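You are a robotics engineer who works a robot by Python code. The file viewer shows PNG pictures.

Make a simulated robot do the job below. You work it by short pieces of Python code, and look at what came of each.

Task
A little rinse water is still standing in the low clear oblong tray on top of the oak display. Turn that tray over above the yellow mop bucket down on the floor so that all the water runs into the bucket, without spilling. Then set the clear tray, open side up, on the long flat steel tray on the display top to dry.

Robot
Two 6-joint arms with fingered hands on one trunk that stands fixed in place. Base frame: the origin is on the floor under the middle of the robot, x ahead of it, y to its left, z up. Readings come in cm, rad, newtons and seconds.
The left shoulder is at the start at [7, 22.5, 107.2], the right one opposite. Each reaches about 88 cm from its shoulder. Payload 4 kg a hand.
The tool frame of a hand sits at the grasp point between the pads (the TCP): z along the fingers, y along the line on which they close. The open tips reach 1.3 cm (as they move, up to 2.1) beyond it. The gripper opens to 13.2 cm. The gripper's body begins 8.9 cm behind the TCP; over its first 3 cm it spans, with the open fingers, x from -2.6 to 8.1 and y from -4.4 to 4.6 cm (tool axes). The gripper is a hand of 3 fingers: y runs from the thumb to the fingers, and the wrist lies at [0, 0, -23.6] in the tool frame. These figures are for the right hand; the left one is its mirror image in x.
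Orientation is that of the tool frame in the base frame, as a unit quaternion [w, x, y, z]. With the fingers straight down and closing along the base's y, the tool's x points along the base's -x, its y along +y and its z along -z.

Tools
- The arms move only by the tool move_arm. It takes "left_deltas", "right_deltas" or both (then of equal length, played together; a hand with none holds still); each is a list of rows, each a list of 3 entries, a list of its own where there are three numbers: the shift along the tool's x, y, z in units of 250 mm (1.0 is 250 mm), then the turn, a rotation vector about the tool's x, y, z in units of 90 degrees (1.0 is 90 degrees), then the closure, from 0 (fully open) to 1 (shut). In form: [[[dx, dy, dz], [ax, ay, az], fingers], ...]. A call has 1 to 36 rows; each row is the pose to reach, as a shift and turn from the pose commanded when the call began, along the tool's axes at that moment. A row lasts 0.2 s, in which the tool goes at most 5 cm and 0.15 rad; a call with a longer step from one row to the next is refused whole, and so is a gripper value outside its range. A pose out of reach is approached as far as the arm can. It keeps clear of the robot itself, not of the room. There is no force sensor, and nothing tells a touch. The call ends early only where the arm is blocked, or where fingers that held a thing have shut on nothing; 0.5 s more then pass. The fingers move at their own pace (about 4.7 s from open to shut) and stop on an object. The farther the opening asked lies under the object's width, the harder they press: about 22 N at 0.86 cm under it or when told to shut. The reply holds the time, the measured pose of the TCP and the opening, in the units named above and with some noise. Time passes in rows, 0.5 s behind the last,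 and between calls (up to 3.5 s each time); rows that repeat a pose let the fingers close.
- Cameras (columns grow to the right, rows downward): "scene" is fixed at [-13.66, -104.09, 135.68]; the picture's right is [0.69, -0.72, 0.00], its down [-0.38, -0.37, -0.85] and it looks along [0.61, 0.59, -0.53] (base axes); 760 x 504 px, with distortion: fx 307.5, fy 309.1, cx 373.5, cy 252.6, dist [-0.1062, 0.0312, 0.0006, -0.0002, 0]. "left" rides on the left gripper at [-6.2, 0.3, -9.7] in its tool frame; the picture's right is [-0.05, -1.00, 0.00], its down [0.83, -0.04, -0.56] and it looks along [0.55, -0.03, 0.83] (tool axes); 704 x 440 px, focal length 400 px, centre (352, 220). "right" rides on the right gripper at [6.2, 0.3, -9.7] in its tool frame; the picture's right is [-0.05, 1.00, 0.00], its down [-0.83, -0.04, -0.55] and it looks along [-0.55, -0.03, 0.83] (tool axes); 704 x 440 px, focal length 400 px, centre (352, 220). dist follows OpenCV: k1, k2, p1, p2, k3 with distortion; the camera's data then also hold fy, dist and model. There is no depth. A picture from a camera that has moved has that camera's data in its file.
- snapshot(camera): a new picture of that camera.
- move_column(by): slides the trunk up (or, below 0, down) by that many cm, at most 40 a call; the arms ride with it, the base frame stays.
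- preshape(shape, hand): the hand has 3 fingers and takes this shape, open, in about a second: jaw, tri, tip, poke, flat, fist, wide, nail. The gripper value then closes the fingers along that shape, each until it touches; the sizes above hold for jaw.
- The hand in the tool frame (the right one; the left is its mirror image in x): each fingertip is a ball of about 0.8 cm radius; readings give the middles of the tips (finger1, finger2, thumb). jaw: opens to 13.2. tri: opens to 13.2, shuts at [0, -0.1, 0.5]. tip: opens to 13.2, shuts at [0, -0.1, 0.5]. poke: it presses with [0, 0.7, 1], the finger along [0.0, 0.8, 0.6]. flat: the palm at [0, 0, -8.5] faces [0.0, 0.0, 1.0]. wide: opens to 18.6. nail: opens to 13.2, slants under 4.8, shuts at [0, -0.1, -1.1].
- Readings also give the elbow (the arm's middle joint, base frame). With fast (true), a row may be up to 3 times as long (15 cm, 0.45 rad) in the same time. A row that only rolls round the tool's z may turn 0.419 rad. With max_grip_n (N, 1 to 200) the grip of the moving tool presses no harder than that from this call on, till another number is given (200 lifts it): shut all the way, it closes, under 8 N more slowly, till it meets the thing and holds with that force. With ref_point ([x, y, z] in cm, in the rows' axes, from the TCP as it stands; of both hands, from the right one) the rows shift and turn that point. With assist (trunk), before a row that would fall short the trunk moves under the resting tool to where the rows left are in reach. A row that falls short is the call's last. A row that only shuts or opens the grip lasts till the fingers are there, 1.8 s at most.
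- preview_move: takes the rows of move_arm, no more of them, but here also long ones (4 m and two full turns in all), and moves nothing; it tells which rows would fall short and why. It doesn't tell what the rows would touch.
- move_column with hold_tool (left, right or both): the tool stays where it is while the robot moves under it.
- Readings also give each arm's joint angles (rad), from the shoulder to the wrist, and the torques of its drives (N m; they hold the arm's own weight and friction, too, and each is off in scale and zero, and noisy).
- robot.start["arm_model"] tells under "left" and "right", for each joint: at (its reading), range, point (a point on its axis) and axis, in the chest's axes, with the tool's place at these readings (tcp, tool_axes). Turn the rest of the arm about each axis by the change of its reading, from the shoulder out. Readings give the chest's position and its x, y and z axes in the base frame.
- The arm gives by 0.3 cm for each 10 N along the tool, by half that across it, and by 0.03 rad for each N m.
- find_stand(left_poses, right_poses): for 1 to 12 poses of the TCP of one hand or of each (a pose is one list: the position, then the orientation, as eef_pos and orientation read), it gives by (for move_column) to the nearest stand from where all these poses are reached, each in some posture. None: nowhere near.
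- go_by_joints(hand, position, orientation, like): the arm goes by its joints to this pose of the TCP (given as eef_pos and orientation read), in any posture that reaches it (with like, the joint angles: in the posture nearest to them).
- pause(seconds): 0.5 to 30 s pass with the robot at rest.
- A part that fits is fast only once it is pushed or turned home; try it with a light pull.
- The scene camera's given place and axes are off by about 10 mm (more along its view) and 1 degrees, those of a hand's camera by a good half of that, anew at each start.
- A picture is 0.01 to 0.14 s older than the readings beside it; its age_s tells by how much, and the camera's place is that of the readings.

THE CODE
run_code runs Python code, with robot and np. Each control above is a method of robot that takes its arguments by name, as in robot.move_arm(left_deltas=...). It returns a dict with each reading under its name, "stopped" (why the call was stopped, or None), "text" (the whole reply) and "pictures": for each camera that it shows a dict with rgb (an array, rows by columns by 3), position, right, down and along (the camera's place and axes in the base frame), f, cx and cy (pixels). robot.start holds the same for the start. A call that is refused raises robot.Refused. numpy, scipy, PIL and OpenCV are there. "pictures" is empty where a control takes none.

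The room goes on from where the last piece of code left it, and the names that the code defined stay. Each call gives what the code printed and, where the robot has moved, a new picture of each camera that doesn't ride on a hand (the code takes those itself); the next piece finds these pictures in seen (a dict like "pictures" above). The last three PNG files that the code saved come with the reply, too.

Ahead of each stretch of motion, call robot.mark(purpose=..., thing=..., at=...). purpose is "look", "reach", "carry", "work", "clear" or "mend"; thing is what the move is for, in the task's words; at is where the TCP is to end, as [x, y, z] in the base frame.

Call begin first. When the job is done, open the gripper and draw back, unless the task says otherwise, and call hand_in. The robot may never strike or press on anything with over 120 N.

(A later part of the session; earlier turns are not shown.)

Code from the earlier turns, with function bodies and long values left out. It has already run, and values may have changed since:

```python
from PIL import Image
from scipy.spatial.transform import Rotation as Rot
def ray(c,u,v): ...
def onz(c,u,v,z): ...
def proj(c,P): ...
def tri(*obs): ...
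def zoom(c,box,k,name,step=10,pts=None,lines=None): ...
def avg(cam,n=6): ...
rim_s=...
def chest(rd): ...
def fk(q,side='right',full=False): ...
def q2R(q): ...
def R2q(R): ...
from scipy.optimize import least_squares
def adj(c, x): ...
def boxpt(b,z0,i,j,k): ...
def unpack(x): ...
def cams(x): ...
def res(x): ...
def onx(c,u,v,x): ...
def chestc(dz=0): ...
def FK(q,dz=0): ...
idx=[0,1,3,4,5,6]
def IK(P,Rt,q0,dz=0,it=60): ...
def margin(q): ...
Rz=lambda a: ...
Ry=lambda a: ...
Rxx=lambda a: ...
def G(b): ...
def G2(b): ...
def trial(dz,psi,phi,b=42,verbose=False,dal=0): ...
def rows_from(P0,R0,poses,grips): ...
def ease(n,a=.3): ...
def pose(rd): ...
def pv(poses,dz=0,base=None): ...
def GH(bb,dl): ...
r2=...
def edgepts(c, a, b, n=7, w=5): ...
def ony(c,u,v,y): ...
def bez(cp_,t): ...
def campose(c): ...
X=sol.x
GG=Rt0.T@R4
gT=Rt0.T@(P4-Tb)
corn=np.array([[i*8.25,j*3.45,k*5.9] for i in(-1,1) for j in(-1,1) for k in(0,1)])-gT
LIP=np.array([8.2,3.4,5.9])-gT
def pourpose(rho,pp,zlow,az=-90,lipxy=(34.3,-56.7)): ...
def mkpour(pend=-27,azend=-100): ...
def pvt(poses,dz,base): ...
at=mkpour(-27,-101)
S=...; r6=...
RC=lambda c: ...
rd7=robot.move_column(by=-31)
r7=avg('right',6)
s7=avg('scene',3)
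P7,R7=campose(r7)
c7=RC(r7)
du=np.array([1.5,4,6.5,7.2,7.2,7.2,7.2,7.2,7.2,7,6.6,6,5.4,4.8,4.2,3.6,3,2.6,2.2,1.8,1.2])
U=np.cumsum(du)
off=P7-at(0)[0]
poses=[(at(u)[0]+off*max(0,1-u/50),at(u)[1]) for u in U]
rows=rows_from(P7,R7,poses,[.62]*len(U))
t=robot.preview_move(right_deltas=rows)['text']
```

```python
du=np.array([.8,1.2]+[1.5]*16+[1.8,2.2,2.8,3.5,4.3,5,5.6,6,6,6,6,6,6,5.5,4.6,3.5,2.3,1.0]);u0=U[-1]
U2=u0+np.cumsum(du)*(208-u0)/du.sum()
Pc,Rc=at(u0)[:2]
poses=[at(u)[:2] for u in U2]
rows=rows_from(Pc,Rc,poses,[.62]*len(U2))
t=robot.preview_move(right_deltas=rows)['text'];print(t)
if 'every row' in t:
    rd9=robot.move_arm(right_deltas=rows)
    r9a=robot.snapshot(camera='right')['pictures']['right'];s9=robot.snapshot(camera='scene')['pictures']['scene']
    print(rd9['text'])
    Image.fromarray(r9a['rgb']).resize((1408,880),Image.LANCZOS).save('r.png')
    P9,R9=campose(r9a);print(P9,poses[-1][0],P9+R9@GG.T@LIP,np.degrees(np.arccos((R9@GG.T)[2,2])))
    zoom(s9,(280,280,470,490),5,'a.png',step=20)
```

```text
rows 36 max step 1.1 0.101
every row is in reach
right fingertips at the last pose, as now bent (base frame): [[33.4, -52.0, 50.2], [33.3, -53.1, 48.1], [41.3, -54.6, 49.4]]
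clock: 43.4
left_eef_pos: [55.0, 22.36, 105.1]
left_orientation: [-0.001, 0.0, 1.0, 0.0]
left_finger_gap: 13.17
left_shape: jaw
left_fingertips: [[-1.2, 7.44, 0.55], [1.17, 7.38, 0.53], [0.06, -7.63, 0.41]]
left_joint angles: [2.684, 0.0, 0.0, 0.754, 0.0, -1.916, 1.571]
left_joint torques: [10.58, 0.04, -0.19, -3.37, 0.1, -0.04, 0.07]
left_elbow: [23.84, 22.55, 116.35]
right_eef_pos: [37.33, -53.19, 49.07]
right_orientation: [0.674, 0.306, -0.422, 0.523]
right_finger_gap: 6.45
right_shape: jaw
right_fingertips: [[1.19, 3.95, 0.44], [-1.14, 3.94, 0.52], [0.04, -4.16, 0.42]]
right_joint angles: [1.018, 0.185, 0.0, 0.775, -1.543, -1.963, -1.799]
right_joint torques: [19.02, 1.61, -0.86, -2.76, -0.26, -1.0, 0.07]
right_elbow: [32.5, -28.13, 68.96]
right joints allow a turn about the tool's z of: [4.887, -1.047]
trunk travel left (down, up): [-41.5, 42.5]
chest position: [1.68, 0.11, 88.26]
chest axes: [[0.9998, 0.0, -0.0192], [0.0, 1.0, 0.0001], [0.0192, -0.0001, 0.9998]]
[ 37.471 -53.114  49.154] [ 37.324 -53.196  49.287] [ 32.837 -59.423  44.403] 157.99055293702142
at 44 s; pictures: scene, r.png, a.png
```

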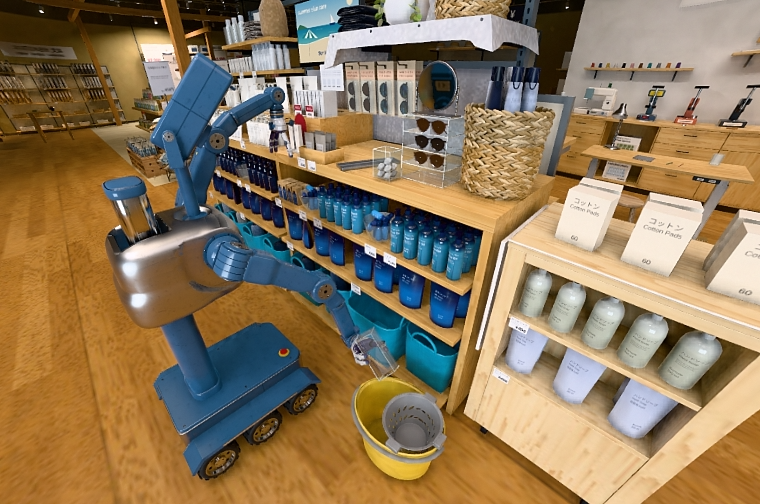

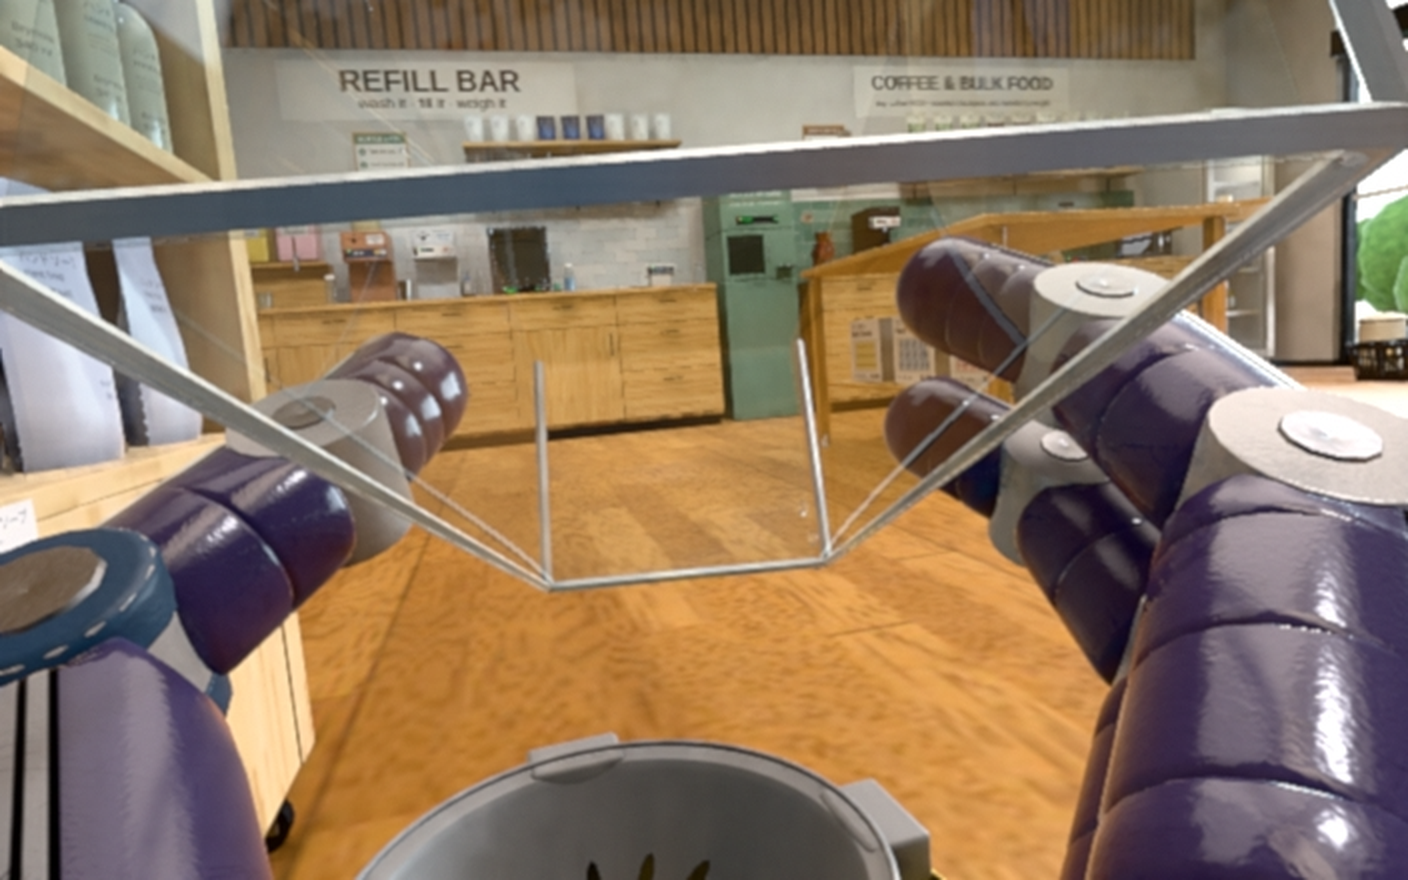

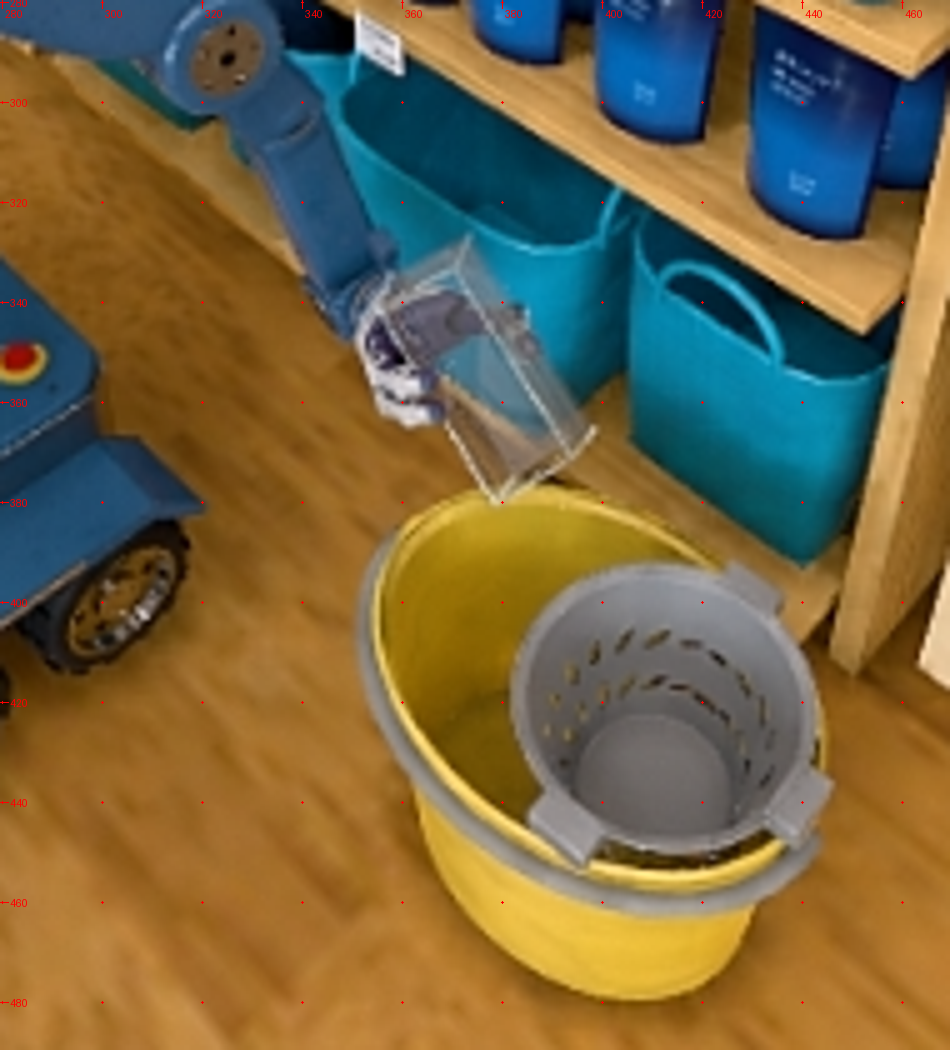

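```python
r9=avg('right',6);P9,R9=campose(r9)
zoom(r9,(230,150,470,330),5,'a.png',step=50)
Pu=np.array([38,-49,43.])
E=ease(30,.14)
Pc,Rc=at(208)[:2]
back=[(bez([Pc,[35,-56,46],[31,-56,46],Pu],t),Rz(8*t*t)@at(208*(1-t))[1]) for t in E]
rows=rows_from(Pc,Rc,back,[.62]*len(E))
print(min((P+corn@(Rm@GG.T).T)[:,2].min() for P,Rm in back),np.round([P+Rm@GG.T@LIP for P,Rm in back][::4],1).tolist())
print(robot.preview_move(right_deltas=rows)['text'])
Bx=unpack(X);yawS=np.degrees(Bx['steel'][2]);Ld=Rz(yawS)[:,0];Z0=X[12]
def placepose(s_,h,yaw=None,c=None):
    yaw=yawS if yaw is None else yaw; c=Bx['steel'][:2] if c is None else c
    Rtr=Rz(yaw);return np.r_[c,Z0+h]+s_*Rtr[:,0]+Rtr@gT,Rtr@GG
Ppp,Rpp=placepose(2.5,3.5)
def carry2(Ps,n,yaw0=-87):
    out=[]
    for t in ease(n,.25):
        ty=np.clip((t-.05)/.8,0,1);ty=ty*ty*(3-2*ty)
        out.append((bez([Ps,[47,-42,108],[52,-26,128],[73,-12,123],Ppp+[-1,0,7],Ppp],t),Rz(yaw0+(yawS-yaw0)*ty)@GG))
    return out
cr=carry2(Pu+[0,0,37],28)
cube=np.array([[67.3,-31.7,100],[74.3,-23.3,111.1]])
dense=np.array([[i*8.25,j*5.5,0] for i in np.linspace(-1.6,1,9) for j in(-1,0,1)])-gT
for P,Rm in cr:
    pts_=P+dense@(Rm@GG.T).T
    dc=np.linalg.norm(np.maximum(0,np.maximum(cube[0]-pts_,pts_-cube[1])),axis=1).min()
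    dd=np.hypot(np.maximum(0,59-pts_[:,0]),np.maximum(0,pts_[:,2]-100.1)).min()
    print(P.round(1),(P-23.6*Rm[:,2]).round(1),round(dc,1),round(dd,1))
print(pvt([(P+[0,0,37],Rm) for P,Rm in back[4::5]]+cr,37,(Pc,Rc)))
```

```text
rows 30 max step 0.96 0.141
37.661377811763955 [[32.7, -59.5, 44.5], [34.3, -59.1, 41.0], [36.7, -57.3, 38.5], [39.4, -55.7, 38.7], [41.6, -56.0, 40.7], [42.5, -57.2, 42.9], [42.2, -57.8, 44.4], [41.8, -57.2, 44.8]]
every row is in reach
right fingertips at the last pose, as now bent (base frame): [[42.0, -47.9, 41.9], [42.0, -49.8, 43.4], [33.9, -49.7, 42.2]]
[ 38.  -49.   80.1] [ 35.3 -33.7  97.9] 34.5 15.1
[ 38.3 -48.8  80.9] [ 35.5 -33.5  98.7] 33.8 14.9
[ 38.9 -48.3  82.7] [ 36.1 -33.  100.5] 32.1 14.3
[ 39.9 -47.3  86. ] [ 37.2 -32.  103.7] 29.1 13.2
[ 41.3 -45.8  90.3] [ 38.5 -30.5 108.1] 25.4 11.8
[ 43.1 -43.7  95.4] [ 40.  -28.5 113.2] 21.4 9.8
[ 45.1 -41.2 100.5] [ 41.4 -26.1 118.3] 18.1 7.5
[ 47.3 -38.4 105.1] [ 42.7 -23.6 122.9] 15.4 5.0
[ 49.6 -35.6 109. ] [ 43.9 -21.1 126.8] 12.7 5.2
[ 52.  -32.7 112.3] [ 45.2 -18.8 130.1] 9.4 8.0
[ 54.5 -29.8 114.9] [ 46.4 -16.6 132.7] 5.6 10.7
[ 57.2 -27.1 116.9] [ 47.8 -14.7 134.7] 2.1 12.7
[ 59.9 -24.4 118.3] [ 49.3 -13.  136.1] 3.1 14.1
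[ 62.6 -21.9 119.1] [ 51.  -11.6 136.9] 3.9 14.9
[ 65.3 -19.6 119.4] [ 52.8 -10.5 137.2] 4.2 15.2
[ 67.9 -17.6 119.3] [ 54.6  -9.6 137.1] 4.0 15.0
[ 70.4 -15.8 118.7] [ 56.5  -8.9 136.5] 3.5 14.5
[ 72.7 -14.2 117.8] [ 58.3  -8.4 135.6] 3.0 13.6
[ 74.8 -13.  116.6] [ 60.1  -8.  134.4] 4.3 12.4
[ 76.6 -12.  115.2] [ 61.7  -7.6 133. ] 5.7 11.0
[ 78.1 -11.3 113.7] [ 63.1  -7.2 131.5] 7.0 9.4
[ 79.2 -10.8 112. ] [ 64.3  -6.7 129.8] 7.8 7.8
[ 80.  -10.6 110.5] [ 65.   -6.5 128.3] 8.4 6.3
[ 80.4 -10.5 109.3] [ 65.5  -6.4 127.1] 8.7 5.1
[ 80.6 -10.4 108.4] [ 65.7  -6.3 126.2] 8.8 4.2
[ 80.7 -10.4 108. ] [ 65.8  -6.3 125.8] 8.9 3.7
[ 80.7 -10.4 107.8] [ 65.8  -6.3 125.6] 8.9 3.6
[ 80.7 -10.4 107.8] [ 65.8  -6.3 125.6] 8.9 3.5
right hand would fall short: row 18, 19, 20, 21, 22, 23, 24, 25, 26, 27, 28, 29, 30, 31, 32, 33, 34 (row 18: the arm would meet the robot's body; short by 2.7 cm and 0.052 rad; another posture of the arm reaches the last
at 45 s; pictures: scene, a.png
```

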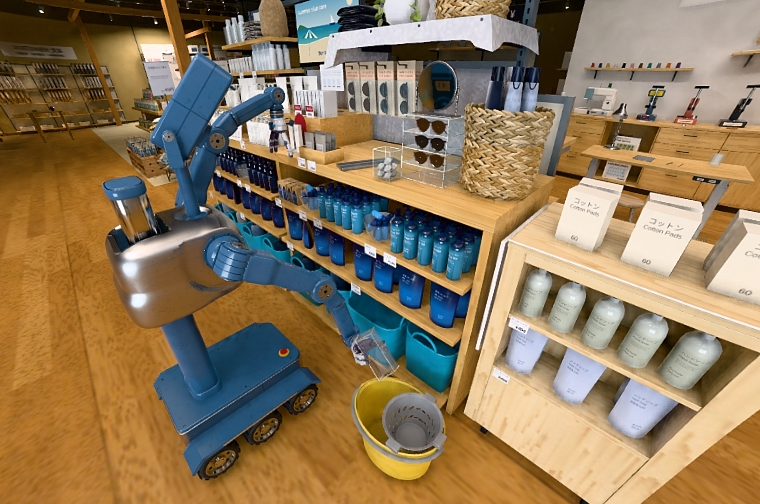

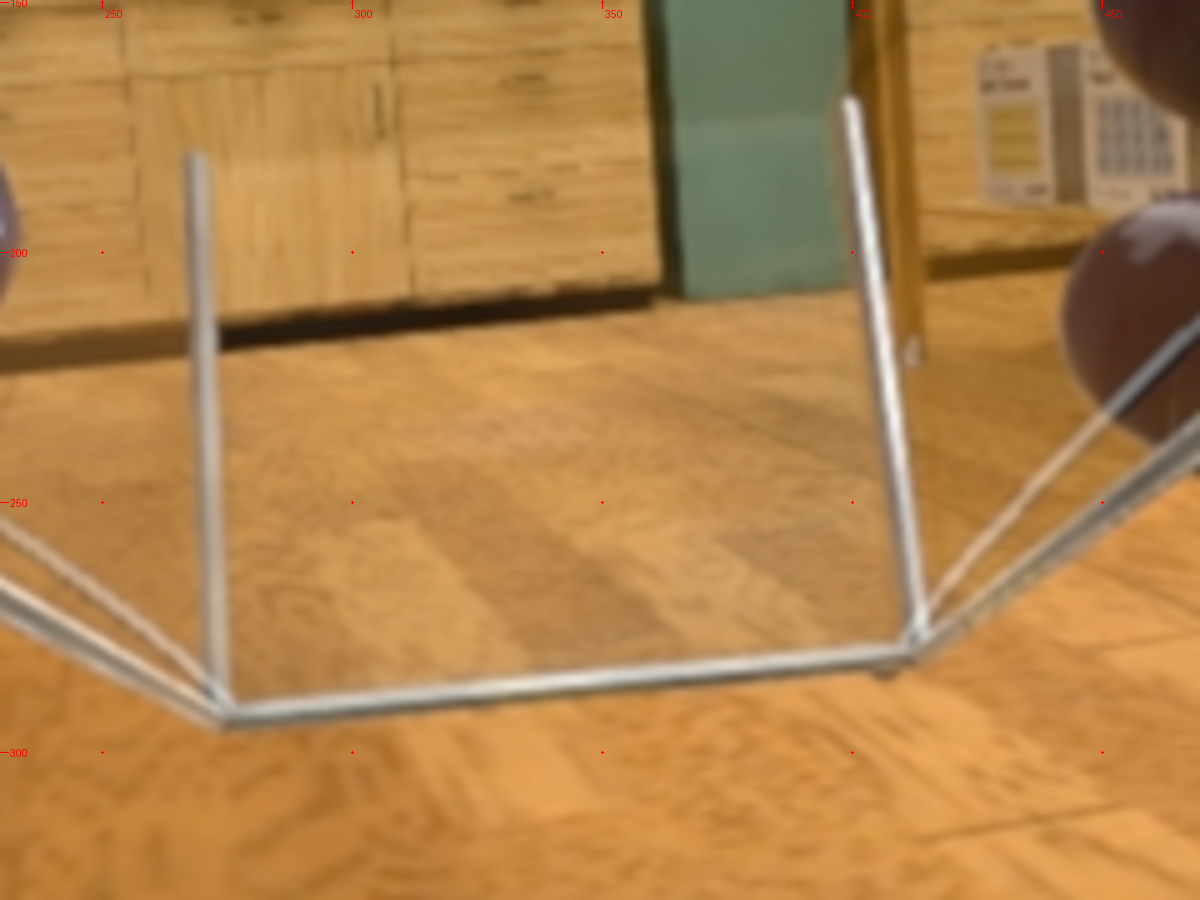

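```python
def carry2(Ps,n,yaw0=-87,c=([42,-31,130],[48,-26,147],[64,-14,141]),tyend=.65):
    out=[];W0=Ps-23.6*(Rz(yaw0)@GG)[:,2];W1=Ppp-23.6*Rpp[:,2]
    for t in ease(n,.25):
        ty=np.clip(t/tyend,0,1);ty=ty*ty*(3-2*ty)
        Rm=Rz(yaw0+(yawS-yaw0)*ty)@GG
        out.append((bez([W0,*c,W1+[0,-1,7],W1],t)+23.6*Rm[:,2],Rm))
    return out
stand=np.array([[75,-50,100],[88,-30.8,140]])
def clear(cr):
    o=[]
    for P,Rm in cr:
        pts_=P+dense@(Rm@GG.T).T
        o.append([np.linalg.norm(np.maximum(0,np.maximum(bx[0]-pts_,pts_-bx[1])),axis=1).min() for bx in (cube,stand,np.array([[59,-80,0],[120,80,93.5]]),np.array([[64,-80,0],[120,80,100.1]]))])
    return np.min(o,0).round(1)
for c in (([42,-31,130],[48,-26,147],[64,-14,141]),([40,-30,134],[48,-24,150],[64,-14,144]),([38,-30,134],[52,-24,152],[65,-14,144])):
    for dz in (37,40):
        cr=carry2(Pu+[0,0,dz],28,c=c)
        print(c,dz,clear(cr),pvt([(P+[0,0,dz],Rm) for P,Rm in back[4::5]]+cr+[placepose(2.5,0)],dz,(Pc,Rc)))
```

```text
([42, -31, 130], [48, -26, 147], [64, -14, 141]) 37 [3.1 0.  7.1 3.5] every row is in reach
([42, -31, 130], [48, -26, 147], [64, -14, 141]) 40 [3.3 0.  7.9 3.5] every row is in reach
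([40, -30, 134], [48, -24, 150], [64, -14, 144]) 37 [4.5 0.  9.2 3.5] every row is in reach
([40, -30, 134], [48, -24, 150], [64, -14, 144]) 40 [4.5 0.  9.8 3.5] every row is in reach
([38, -30, 134], [52, -24, 152], [65, -14, 144]) 37 [4.9 0.  9.5 3.5] every row is in reach
([38, -30, 134], [52, -24, 152], [65, -14, 144]) 40 [ 4.9  0.  10.1  3.5] every row is in reach
at 45 s; pictures: scene
```

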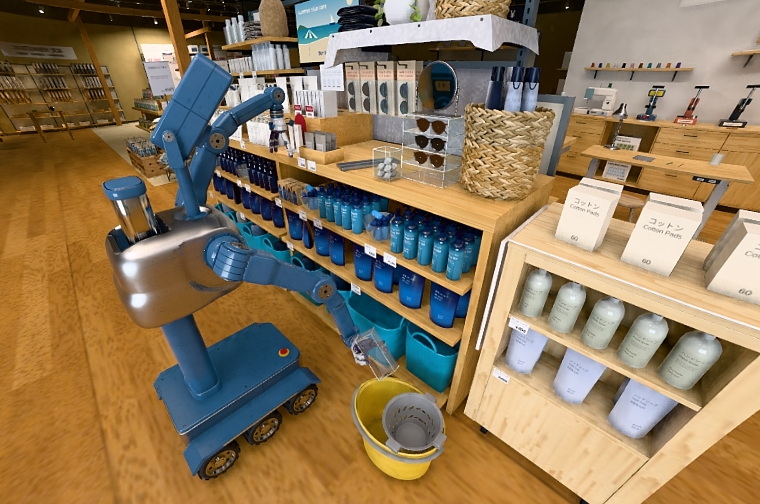

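```python
def carry2(Ps,n,yaw0=-87,c=None,yc=(-80,-5,-5,-20)):
    out=[];W0=Ps-23.6*(Rz(yaw0)@GG)[:,2];W1=Ppp-23.6*Rpp[:,2]
    for t in ease(n,.25):
        Rm=Rz(float(bez([yaw0,*yc,yawS],t)))@GG
        out.append((bez([W0,*c,W1+[0,-.5,7],W1],t)+23.6*Rm[:,2],Rm))
    return out
for c in (([40,-28,130],[46,-18,147],[62,-11,143]),([40,-28,130],[46,-20,147],[62,-12,143]),([38,-28,132],[44,-19,149],[60,-12,143])):
  for yc in ((-70,-5,-5,-20),(-70,10,0,-20)):
    dz=38
    cr=carry2(Pu+[0,0,dz],28,c=c,yc=yc)
    print(c,yc,clear(cr),pvt([(P+[0,0,dz],Rm) for P,Rm in back[4::5]]+cr+[placepose(2.5,0)],dz,(Pc,Rc)))
```

```text
([40, -28, 130], [46, -18, 147], [62, -11, 143]) (-70, -5, -5, -20) [1.  3.3 5.6 3.5] every row is in reach
([40, -28, 130], [46, -18, 147], [62, -11, 143]) (-70, 10, 0, -20) [0.  3.4 5.4 3.5] every row is in reach
([40, -28, 130], [46, -20, 147], [62, -12, 143]) (-70, -5, -5, -20) [1.4 2.4 5.6 3.5] every row is in reach
([40, -28, 130], [46, -20, 147], [62, -12, 143]) (-70, 10, 0, -20) [0.  2.8 5.4 3.5] every row is in reach
([38, -28, 132], [44, -19, 149], [60, -12, 143]) (-70, -5, -5, -20) [1.9 3.4 7.1 3.5] right hand would fall short: row 25, 26 (row 25: the arm would meet the robot's body; short by 2.0 cm and 0.0 rad; another posture of the arm reaches the last pose; with assist the robot looks for a place from which the 
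([38, -28, 132], [44, -19, 149], [60, -12, 143]) (-70, 10, 0, -20) [0.7 4.3 6.6 3.5] right hand would fall short: row 24, 25, 26, 27, 28, 29, 30, 31, 32, 33, 34, 35 (row 24: the arm would meet the robot's body; short by 0.6 cm and 0.0 rad; another posture of the arm reaches the last pose; with assist the
at 45 s; pictures: scene
```

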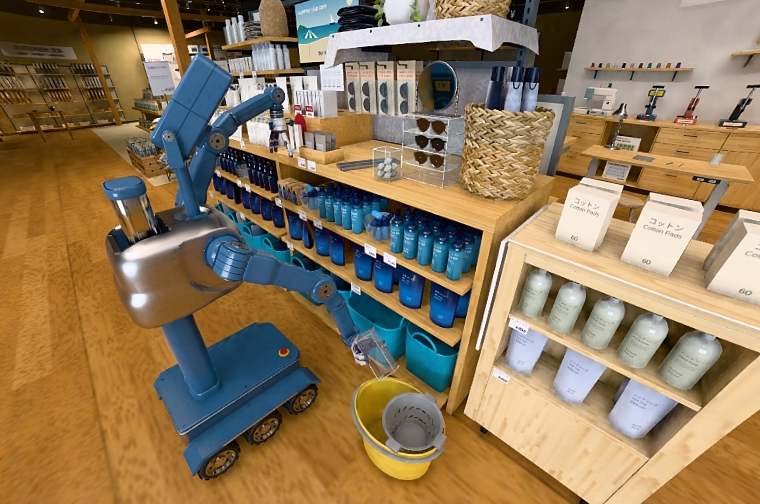

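```python
dense=np.array([[i*8.25,j*3.5,0] for i in np.linspace(-1,1,7) for j in(-1,1)]+[[0,5.5,2.3],[0,-5.5,2.3],[-3,6,5],[-3,-6,5],[-14,2,5],[-14,-2,5]])-gT
boxes=[cube,stand,np.array([[59,-80,0],[120,80,93.5]]),np.array([[64,-80,0],[120,80,100.1]]),np.array([[65,5,100],[77,26,115]])]
dzU=38;Ps=Pu+[0,0,dzU];sh=np.array([9.3,-22.5,88.2+dzU])
TT=np.linspace(0,1,40)
from scipy.special import comb
BB=lambda T:np.array([comb(6,k)*T**k*(1-T)**(6-k) for k in range(7)]).T
def ctrl(x,Ps=Ps,yaw0=-87): return np.vstack([np.r_[Ps,yaw0],x.reshape(4,4),np.r_[Ppp+[0,0,5],yawS],np.r_[Ppp,yawS]])
def evalp(x):
    Q=BB(TT)@ctrl(x);cl=[];q2=[];el=[]
    for q in Q:
        Rt_=Rz(q[3]);pts_=q[:3]+dense@Rt_.T
        cl.append([np.linalg.norm(np.maximum(0,np.maximum(bx[0]-pts_,pts_-bx[1])),axis=1).min() for bx in boxes])
        W=q[:3]-23.6*(Rt_@GG)[:,2]-sh;D=np.linalg.norm(W);q2.append(np.arcsin(np.clip(W[1]/(D*D/64.8),-1,1)))
        el.append(np.degrees(np.arctan2(W[2],W[0])+np.arccos(min(1,D/64.3))))
    return Q,np.array(cl),np.array(q2),np.array(el)
def cost(x):
    Q,cl,q2,el=evalp(x);d=np.diff(Q*[1,1,1,.3],axis=0)
    need=np.tile([6,6,7,7,6.],(len(TT),1));need[TT>.75,3]=0
    return np.r_[d.ravel()*.3,np.maximum(0,need-cl).ravel(),np.maximum(0,q2-np.interp(TT,[0,.8,1],[.22,.27,.31]))*80,np.maximum(0,el-60)*.3]
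xo=least_squares(cost,np.array([42,-44,105,-75, 48,-34,122,-50, 60,-24,127,-25, 76,-16,122,-18.])).x
Q,cl,q2,el=evalp(xo);print(xo.reshape(4,4),cl.min(0),q2.max(),el.max());print(Q[::3].round(1))
cr=[(q[:3],Rz(q[3])@GG) for q in BB(ease(28,.25))@ctrl(xo)]
print(pvt([(P+[0,0,dzU],Rm) for P,Rm in back[4::5]]+cr+[placepose(2.5,0)],dzU,(Pc,Rc)))
```

```text
[[  46.09   -37.987   94.084  -64.416]
 [  55.071  -49.485  124.949 -173.058]
 [  61.337  -26.177  132.439  -72.69 ]
 [  70.744   -1.643  120.375   95.866]] [5.298 4.394 7.971 3.532 8.34 ] 0.3082374381628624 63.573005931844
[[ 38.  -49.   81.  -87. ]
 [ 41.8 -45.4  88.3 -85.4]
 [ 45.6 -43.4  96.8 -91.9]
 [ 49.4 -41.2 105.  -96.2]
 [ 53.1 -38.  112.  -93.1]
 [ 56.8 -33.6 117.3 -81. ]
 [ 60.5 -28.4 120.4 -61.8]
 [ 64.3 -22.8 121.6 -39.3]
 [ 68.  -17.6 121.  -18.4]
 [ 71.6 -13.5 119.   -3.8]
 [ 75.  -10.8 116.3   1. ]
 [ 77.9  -9.8 113.2  -4.1]
 [ 80.  -10.  110.3 -15.3]
 [ 80.7 -10.4 107.8 -22.5]]
every row is in reach
at 45 s; pictures: scene
```

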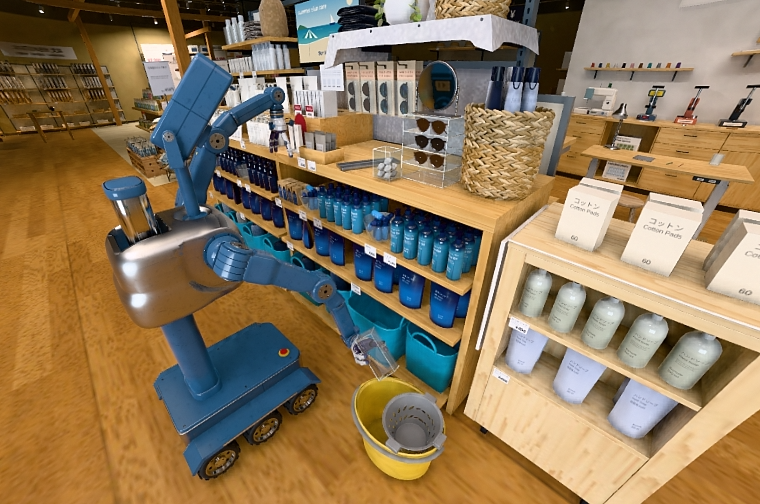

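```python
robot.mark(purpose='carry',thing='clear tray, to the long flat steel tray',at=placepose(2.5,0.1)[0].round(1).tolist())
rd10=robot.move_arm(right_deltas=rows_from(Pc,Rc,back,[.62]*len(back)))
print(rd10['right_eef_pos'],rd10['right_orientation'],rd10['right_finger_gap'],rd10['stopped'])
r10=avg('right',2)
Image.fromarray(r10['rgb']).resize((1408,880),Image.LANCZOS).save('r.png')
if rd10['stopped'] is None and np.linalg.norm(np.array(rd10['right_eef_pos'])-Pu)<1.5:
    rd11=robot.move_column(by=38);print(rd11['text'])
    r11=avg('right',8);P11,R11=campose(r11)
    s11=avg('scene',3);zoom(s11,(300,340,480,500),6,'a.png',step=50)
```

```text
rows 30 max step 0.96 0.141
[37.92, -48.91, 42.66] [0.278, 0.632, 0.692, -0.21] 6.45 None
clock: 56.7
left_eef_pos: [55.07, 22.53, 143.23]
left_orientation: [-0.001, 0.0, 1.0, 0.0]
left_finger_gap: 13.17
left_shape: jaw
left_fingertips: [[-1.2, 7.44, 0.55], [1.17, 7.38, 0.53], [0.06, -7.63, 0.41]]
left_joint angles: [2.719, 0.0, 0.0, 0.808, 0.0, -1.895, 1.571]
left_joint torques: [10.1, -0.62, 0.04, -3.37, 0.04, -0.07, 0.03]
left_elbow: [23.12, 22.66, 154.67]
right_eef_pos: [37.99, -48.8, 80.72]
right_orientation: [0.277, 0.633, 0.692, -0.21]
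right_finger_gap: 6.45
right_shape: jaw
right_fingertips: [[1.19, 3.95, 0.44], [-1.14, 3.94, 0.52], [0.04, -4.16, 0.42]]
right_joint angles: [1.84, 0.552, 0.0, 2.012, -2.347, -0.962, 1.77]
right_joint torques: [18.41, -2.48, -0.99, -0.19, 0.19, -0.76, 0.09]
right_elbow: [34.55, -39.23, 130.55]
trunk travel left (down, up): [-79.5, 4.5]
chest position: [2.48, 0.07, 126.18]
chest axes: [[0.9998, 0.0, -0.0193], [0.0, 1.0, 0.0002], [0.0193, -0.0002, 0.9998]]
at 57 s; pictures: scene, r.png, a.png
```

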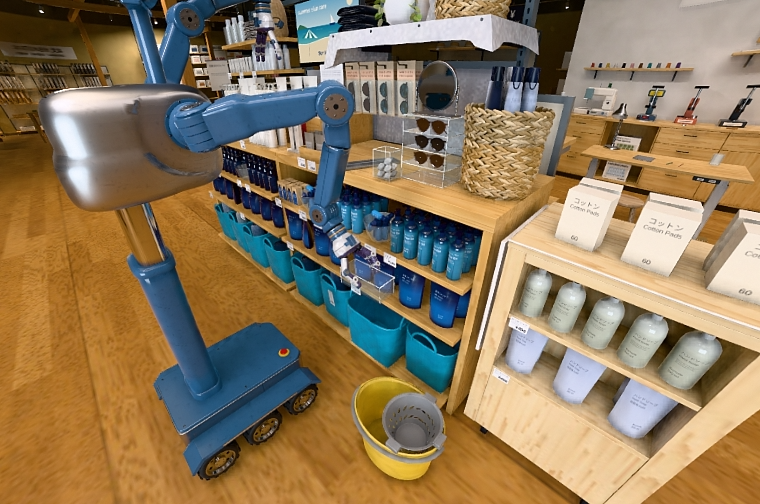

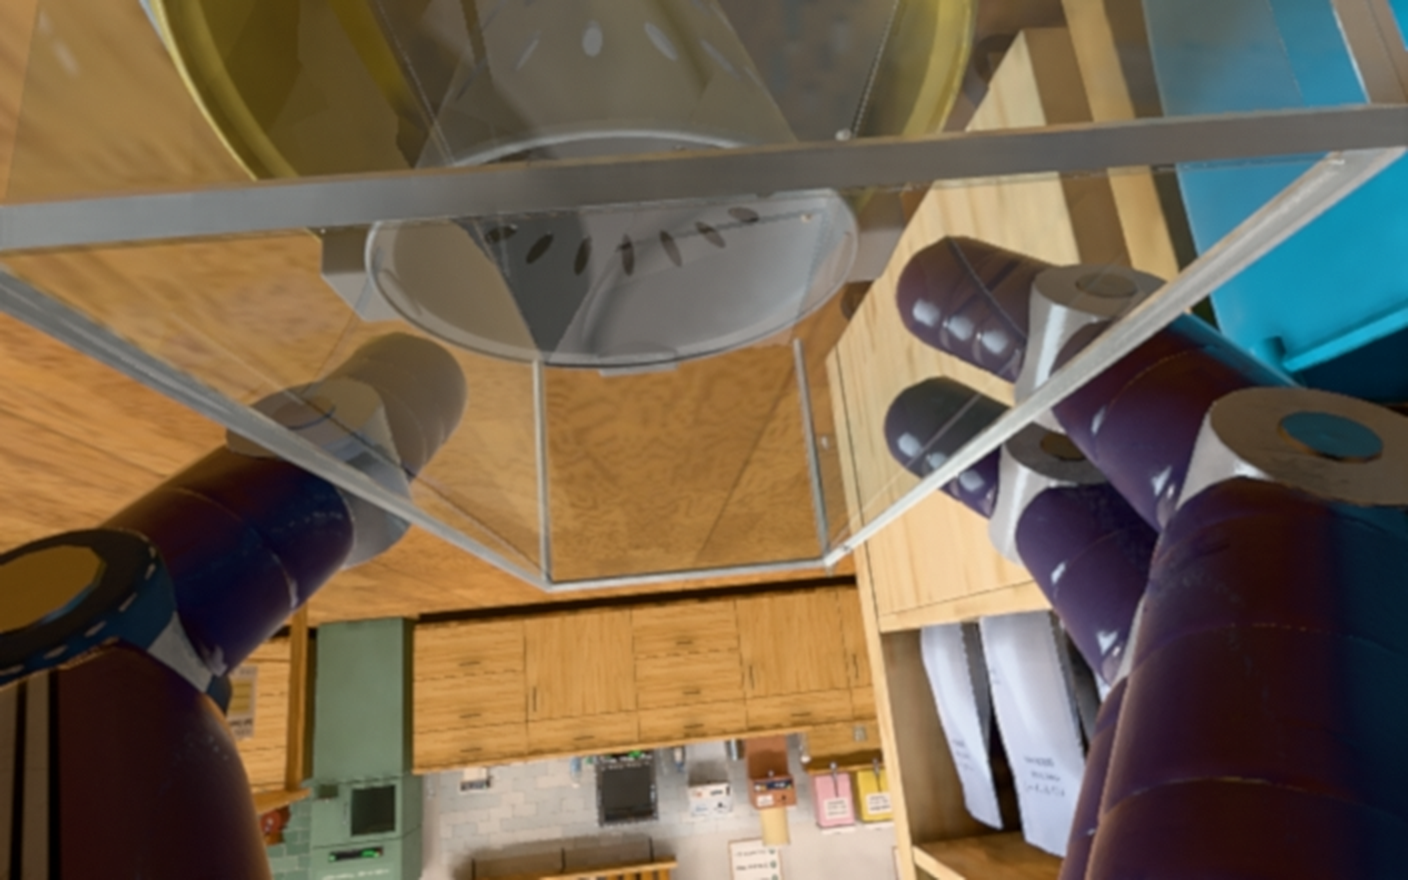

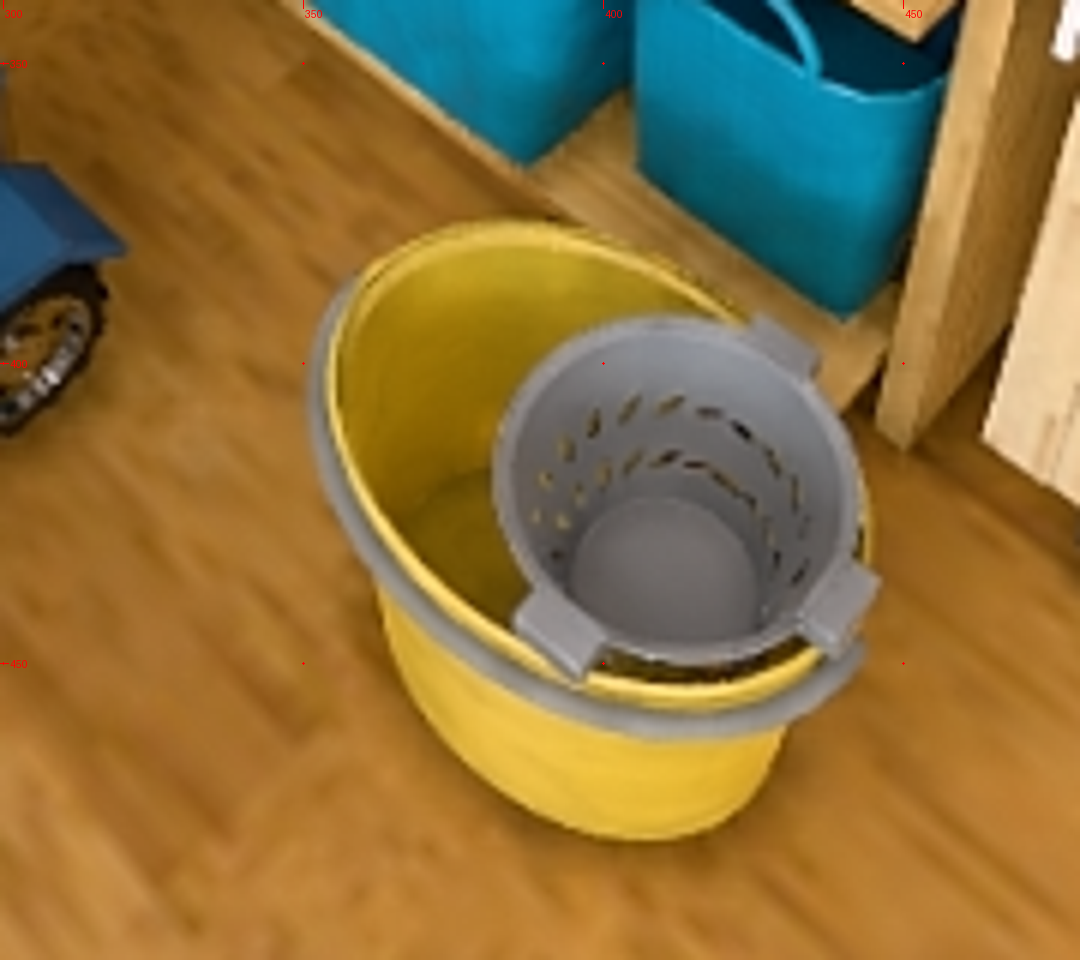

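```python
def mkcost(lim):
    def cost(x):
        Q,cl,q2,el=evalp(x);d=np.diff(Q*[1,1,1,.5],axis=0)
        need=np.tile([5,5,7,7,6.],(len(TT),1));need[TT>.75,3]=0
        return np.r_[d.ravel()*.3,2*np.maximum(0,need-cl).ravel(),np.maximum(0,q2-np.interp(TT,[0,.75,1],lim))*150,np.maximum(0,el-64)*.3,np.minimum(0,d[:,3])*.5]
    return cost
cands=[]
for lim in ([.30,.33,.34],[.28,.32,.33],[.26,.30,.32]):
    x_=least_squares(mkcost(lim),xo,max_nfev=30).x
    Q,cl,q2,el=evalp(x_);print(lim,cl.min(0),q2.max(),el.max(),Q[::3,3].round(0))
    cr=[(q[:3],Rz(q[3])@GG) for q in BB(ease(28,.25))@ctrl(x_)]
    print(pvt(cr+[placepose(2.5,0)],0,(P11,R11)));cands.append(cr)
```

```text
[0.3, 0.33, 0.34] [4.923 5.01  7.185 3.532 8.34 ] 0.31533167412440366 64.2301108812939 [-87. -79. -78. -78. -76. -71. -62. -50. -39. -29. -22. -20. -21. -23.]
right hand would fall short: row 15, 16, 17, 18, 19, 20, 21, 22, 23, 24, 25, 26, 27, 28, 29 (row 15: the arm would meet the robot's body; short by 1.1 cm and 0.035 rad; another posture of the arm reaches the last pose; w
[0.28, 0.32, 0.33] [4.841 4.991 7.19  3.532 8.34 ] 0.3145235213887641 64.29804802930717 [-87. -79. -78. -78. -76. -71. -62. -50. -39. -29. -22. -20. -21. -23.]
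right hand would fall short: row 15, 16, 17, 18, 19, 20, 21, 22, 23, 24, 25, 26, 27, 28, 29 (row 15: the arm would meet the robot's body; short by 1.1 cm and 0.035 rad; another posture of the arm reaches the last pose; w
[0.26, 0.3, 0.32] [4.94  4.878 7.109 3.532 8.34 ] 0.3082374381628624 64.6092494933906 [-87. -78. -78. -79. -78. -72. -62. -50. -37. -26. -20. -18. -20. -23.]
right hand would fall short: row 17, 18, 19, 20, 21, 22, 23, 24, 25, 26, 27, 28, 29 (row 17: the arm would meet the robot's body; short by 2.7 cm and 0.105 rad; another posture of the arm reaches the last pose; with assi
at 57 s; pictures: scene
```

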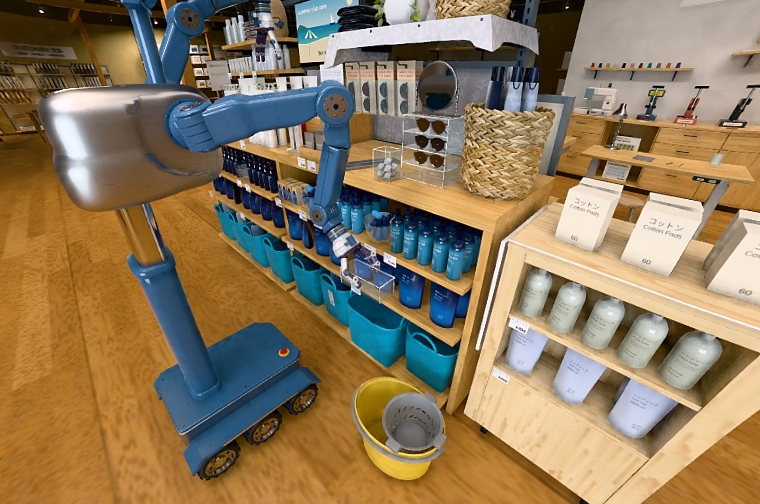

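```python
def jc(cr):
    q=np.array(rd11['right_joint angles']);o=[]
    for P,Rm in cr:
        q,e=IK(P,Rm,q,19);o.append(np.r_[q[idx],e,P])
    return np.array(o)
print(jc(cands[2])[8:].round(2))
cands2=[]
for lim in ([.2,.29,.32],[.12,.28,.32],[.1,.26,.32]):
    x_=least_squares(mkcost(lim),xo,max_nfev=30).x
    Q,cl,q2,el=evalp(x_);print(lim,cl.min(0),q2.max(),el.max(),Q[::3,3].round(0))
    cr=[(q[:3],Rz(q[3])@GG) for q in BB(ease(28,.25))@ctrl(x_)]
    print(pvt(cr+[placepose(2.5,0)],0,(P11,R11)));cands2.append(cr)
print(jc(cands2[1])[8:].round(2))
```

```text
[[  2.56   0.08   2.17  -1.5   -0.73   1.08   0.    49.62 -38.65 104.61]
 [  2.65  -0.03   2.11  -1.25  -0.69   0.84   0.    51.71 -36.63 108.84]
 [  2.72  -0.12   2.05  -1.03  -0.67   0.6    0.    53.81 -34.43 112.65]
 [  2.77  -0.19   1.99  -0.85  -0.66   0.38   0.    55.9  -32.06 115.91]
 [  2.81  -0.25   1.93  -0.71  -0.63   0.17   0.    58.01 -29.55 118.53]
 [  2.84  -0.29   1.88  -0.59  -0.59  -0.04   0.    60.14 -26.97 120.43]
 [  2.84  -0.31   1.83  -0.48  -0.54  -0.23   0.    62.31 -24.37 121.59]
 [  2.82  -0.32   1.78  -0.37  -0.48  -0.43   0.    64.54 -21.84 121.99]
 [  2.78  -0.33   1.73  -0.27  -0.43  -0.61   0.    66.82 -19.44 121.68]
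 [  2.71  -0.33   1.66  -0.19  -0.39  -0.76   0.    69.16 -17.23 120.71]
 [  2.63  -0.32   1.58  -0.14  -0.37  -0.85   0.    71.52 -15.28 119.19]
 [  2.54  -0.32   1.49  -0.15  -0.36  -0.87   0.    73.85 -13.63 117.24]
 [  2.43  -0.32   1.38  -0.21  -0.36  -0.82   0.    76.09 -12.32 115.02]
 [  2.33  -0.33   1.27  -0.31  -0.39  -0.72   0.    78.05 -11.38 112.73]
 [  2.24  -0.33   1.16  -0.39  -0.43  -0.62   0.    79.5  -10.81 110.74]
 [  2.18  -0.33   1.1   -0.45  -0.46  -0.55   0.    80.32 -10.55 109.29]
 [  2.14  -0.33   1.07  -0.48  -0.47  -0.52   0.    80.65 -10.46 108.4 ]
 [  2.13  -0.33   1.06  -0.49  -0.47  -0.5    0.    80.74 -10.44 107.95]
 [  2.13  -0.33   1.06  -0.49  -0.47  -0.5    0.    80.75 -10.44 107.78]
 [  2.13  -0.33   1.06  -0.5   -0.47  -0.5    0.    80.75 -10.44 107.76]]
[0.2, 0.29, 0.32] [4.96  4.369 7.496 3.532 8.34 ] 0.3082374381628624 64.3476705259469 [-87. -79. -79. -81. -80. -73. -63. -50. -36. -25. -19. -17. -20. -23.]
right hand would fall short: row 19, 20, 21, 22, 23, 24, 25, 26, 27, 28, 29 (row 19: the arm would meet the robot's body; short by 2.3 cm and 0.052 rad; another posture of the arm reaches the last pose; with assist the r
[0.12, 0.28, 0.32] [4.825 4.738 7.713 3.532 8.34 ] 0.3082374381628624 65.63857502737959 [-87. -82. -80. -79. -75. -67. -57. -45. -33. -24. -19. -18. -21. -23.]
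right hand would fall short: row 20, 21, 22, 23, 24, 25, 26, 27, 28, 29 (row 20: the arm would meet the robot's body; short by 2.4 cm and 0.017 rad; another posture of the arm reaches the last pose; with assist the robot
[0.1, 0.26, 0.32] [4.848 4.731 7.693 3.532 8.34 ] 0.3082374381628624 65.82521371433346 [-87. -82. -80. -78. -73. -64. -53. -41. -30. -21. -17. -17. -20. -23.]
right hand would fall short: row 21, 22, 23, 24, 25, 26, 27, 28, 29 (row 21: the arm would meet the robot's body; short by 3.0 cm and 0.0 rad; another posture of the arm reaches the last pose; with assist the robot looks
[[  2.64   0.07   2.13  -1.38  -0.73   0.9    0.    51.12 -38.31 108.23]
 [  2.71  -0.03   2.07  -1.16  -0.7    0.67   0.    53.42 -36.27 112.02]
 [  2.76  -0.11   2.01  -1.    -0.67   0.46   0.    55.54 -34.11 115.12]
 [  2.8   -0.16   1.96  -0.86  -0.64   0.27   0.    57.49 -31.85 117.57]
 [  2.83  -0.21   1.92  -0.75  -0.59   0.09   0.    59.27 -29.53 119.43]
 [  2.84  -0.24   1.89  -0.64  -0.53  -0.1    0.    60.93 -27.2  120.77]
 [  2.85  -0.26   1.87  -0.52  -0.48  -0.29   0.    62.53 -24.88 121.61]
 [  2.84  -0.28   1.83  -0.4   -0.42  -0.49   0.    64.16 -22.62 121.99]
 [  2.81  -0.29   1.79  -0.27  -0.38  -0.69   0.    65.89 -20.46 121.88]
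 [  2.76  -0.29   1.74  -0.16  -0.35  -0.85   0.    67.79 -18.41 121.27]
 [  2.69  -0.3    1.66  -0.09  -0.34  -0.94   0.    69.91 -16.51 120.13]
 [  2.6   -0.31   1.57  -0.09  -0.33  -0.95   0.    72.23 -14.78 118.44]
 [  2.5   -0.32   1.46  -0.16  -0.35  -0.87   0.    74.68 -13.27 116.25]
 [  2.38  -0.32   1.33  -0.28  -0.38  -0.74   0.    77.07 -12.02 113.73]
 [  2.27  -0.33   1.2   -0.38  -0.42  -0.63   0.    78.97 -11.15 111.33]
 [  2.19  -0.33   1.11  -0.44  -0.46  -0.56   0.    80.12 -10.68 109.53]
 [  2.15  -0.33   1.07  -0.48  -0.47  -0.52   0.    80.61 -10.49 108.46]
 [  2.13  -0.33   1.06  -0.49  -0.47  -0.5    0.    80.73 -10.44 107.95]
 [  2.13  -0.33   1.06  -0.49  -0.47  -0.5    0.    80.75 -10.44 107.78]
 [  2.13  -0.33   1.06  -0.5   -0.47  -0.5    0.    80.75 -10.44 107.76]]
at 57 s; pictures: scene
```

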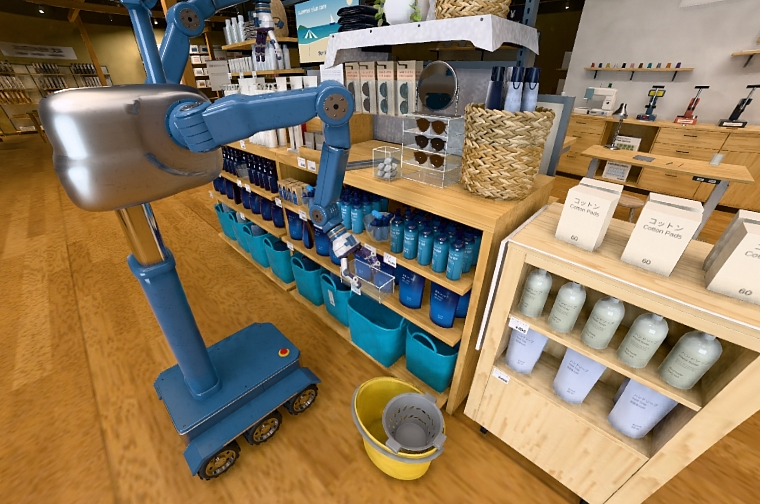

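```python
Ppp,Rpp=placepose(3.0,3.5)
cands2=[]
for lim in ([.24,.26,.295],[.22,.245,.29],[.2,.23,.29]):
    x_=least_squares(mkcost(lim),xo,max_nfev=40).x
    Q,cl,q2,el=evalp(x_);print(lim,cl.min(0),q2[15::3].round(3),el.max(),Q[::3,3].round(0))
    cr=[(q[:3],Rz(q[3])@GG) for q in BB(ease(30,.25))@ctrl(x_,P11)]
    print(pvt(cr+[placepose(3,0)],0,(P11,R11)),'|',pvt([(P+[0,.8,0],Rm) for P,Rm in cr+[placepose(3,0)]],0,(P11,R11))[:60]);cands2.append(cr)
```

```text
[0.24, 0.26, 0.295] [4.882 4.717 6.988 3.532 8.531] [0.042 0.17  0.241 0.257 0.246 0.241 0.257 0.284 0.3  ] 65.49237973574903 [-87. -80. -80. -81. -79. -71. -60. -45. -31. -20. -15. -15. -19. -23.]
every row is in reach | every row is in reach
[0.22, 0.245, 0.29] [4.805 4.762 6.992 3.532 8.531] [0.021 0.155 0.231 0.236 0.206 0.191 0.216 0.267 0.3  ] 65.69888515548138 [-87. -82. -79. -75. -69. -60. -49. -37. -26. -18. -14. -15. -19. -23.]
every row is in reach | every row is in reach
[0.2, 0.23, 0.29] [4.847 4.676 6.987 3.532 8.531] [-0.002  0.135  0.214  0.219  0.189  0.176  0.205  0.262  0.3  ] 66.09011846982285 [-87. -82. -79. -75. -69. -60. -48. -35. -24. -16. -12. -14. -19. -23.]
every row is in reach | every row is in reach
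at 57 s; pictures: scene
```

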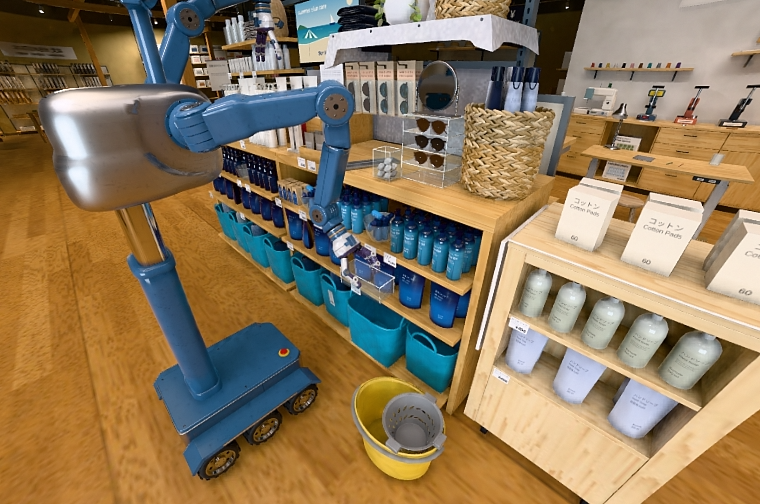

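```python
cr=cands2[1]
rd12=robot.move_arm(right_deltas=rows_from(P11,R11,cr,[.62]*len(cr)));print(rd12['text'])
r12=avg('right',10);s12=avg('scene',3);P12,R12=campose(r12);print(P12,Ppp,Rot.from_matrix(R12@Rpp.T).as_rotvec(degrees=True))
def outline(c,b,z0,k): return proj(c,[boxpt(b,z0,i,j,k) for i,j in ((0,-1),(1,-1),(1,1),(0,1))])
c12=RC(r12)
zoom(r12,(0,0,704,440),2,'r.png',step=50,lines=[outline(c12,Bx['steel'],Z0,1)],pts=proj(c12,(P12+corn@(R12@GG.T).T)[4:]))
zoom(s12,(290,70,440,200),7,'a.png')
```

```text
rows 30 max step 7.04 0.12
Traceback (most recent call last):
  File "code43", line 3, in <module>
    rd12=robot.move_arm(right_deltas=rows_from(P11,R11,cr,[.62]*len(cr)));print(rd12['text'])
Refused: row 6 steps farther than a row can; nothing moved
at 57 s; pictures: scene
```

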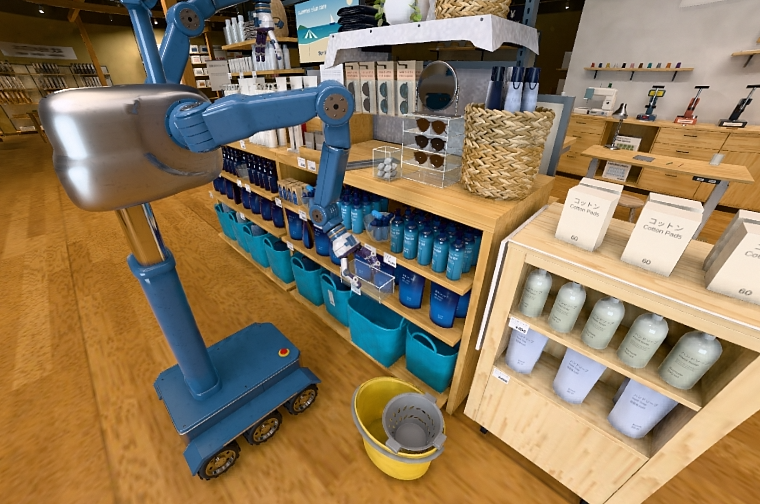

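```python
x_=least_squares(mkcost([.22,.245,.29]),xo,max_nfev=40).x
Tf=np.linspace(0,1,400);Qf=BB(Tf)@ctrl(x_,P11)
sl=np.r_[0,np.cumsum(np.linalg.norm(np.diff(Qf*[1,1,1,.55],axis=0),axis=1))]
cr=[(q[:3],Rz(q[3])@GG) for q in BB(np.interp(ease(30,.25)*sl[-1],sl,Tf))@ctrl(x_,P11)]
rows=rows_from(P11,R11,cr,[.62]*len(cr))
t=robot.preview_move(right_deltas=rows)['text'];print(t)
assert 'every row' in t
rd12=robot.move_arm(right_deltas=rows);print(rd12['text'])
r12=avg('right',10);s12=avg('scene',3);P12,R12=campose(r12);print(P12,Ppp,Rot.from_matrix(R12@Rpp.T).as_rotvec(degrees=True))
def outline(c,b,z0,k): return proj(c,[boxpt(b,z0,i,j,k) for i,j in ((0,-1),(1,-1),(1,1),(0,1))])
c12=RC(r12)
zoom(r12,(0,0,704,440),2,'r.png',step=50,lines=[outline(c12,Bx['steel'],Z0,1)],pts=proj(c12,(P12+corn@(R12@GG.T).T)[4:]))
zoom(s12,(290,70,440,200),7,'a.png')
```

```text
rows 30 max step 4.58 0.12
every row is in reach
right fingertips at the last pose, as now bent (base frame): [[82.0, -6.7, 106.4], [83.7, -7.5, 108.0], [80.1, -14.7, 106.9]]
clock: 63.1
left_eef_pos: [55.06, 22.57, 143.27]
left_orientation: [-0.002, 0.0, 1.0, 0.0]
left_finger_gap: 13.17
left_shape: jaw
left_fingertips: [[-1.2, 7.44, 0.55], [1.17, 7.38, 0.53], [0.06, -7.63, 0.41]]
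left_joint angles: [2.719, 0.0, 0.0, 0.806, 0.0, -1.897, 1.571]
left_joint torques: [10.2, 0.3, -0.3, -3.64, 0.05, 0.03, 0.05]
left_elbow: [23.02, 22.5, 154.59]
right_eef_pos: [81.21, -10.77, 107.54]
right_orientation: [0.345, 0.166, 0.923, -0.033]
right_finger_gap: 6.45
right_shape: jaw
right_fingertips: [[1.19, 3.95, 0.44], [-1.14, 3.94, 0.52], [0.04, -4.16, 0.42]]
right_joint angles: [2.093, -0.311, 0.0, 0.99, -0.48, -0.508, -0.538]
right_joint torques: [28.22, 1.63, -0.96, -8.04, -0.34, 0.38, 0.05]
right_elbow: [35.14, -12.81, 138.74]
right joints allow a turn about the tool's z of: [3.491, -2.443]
trunk travel left (down, up): [-79.5, 4.5]
chest position: [2.51, 0.09, 126.19]
chest axes: [[0.9998, 0.0001, -0.0195], [-0.0001, 1.0, 0.0], [0.0195, 0.0, 0.9998]]
[ 81.27  -10.801 107.664] [ 81.208 -10.63  107.76 ] [-0.162  0.52  -0.328]
at 63 s; pictures: scene, r.png, a.png
```

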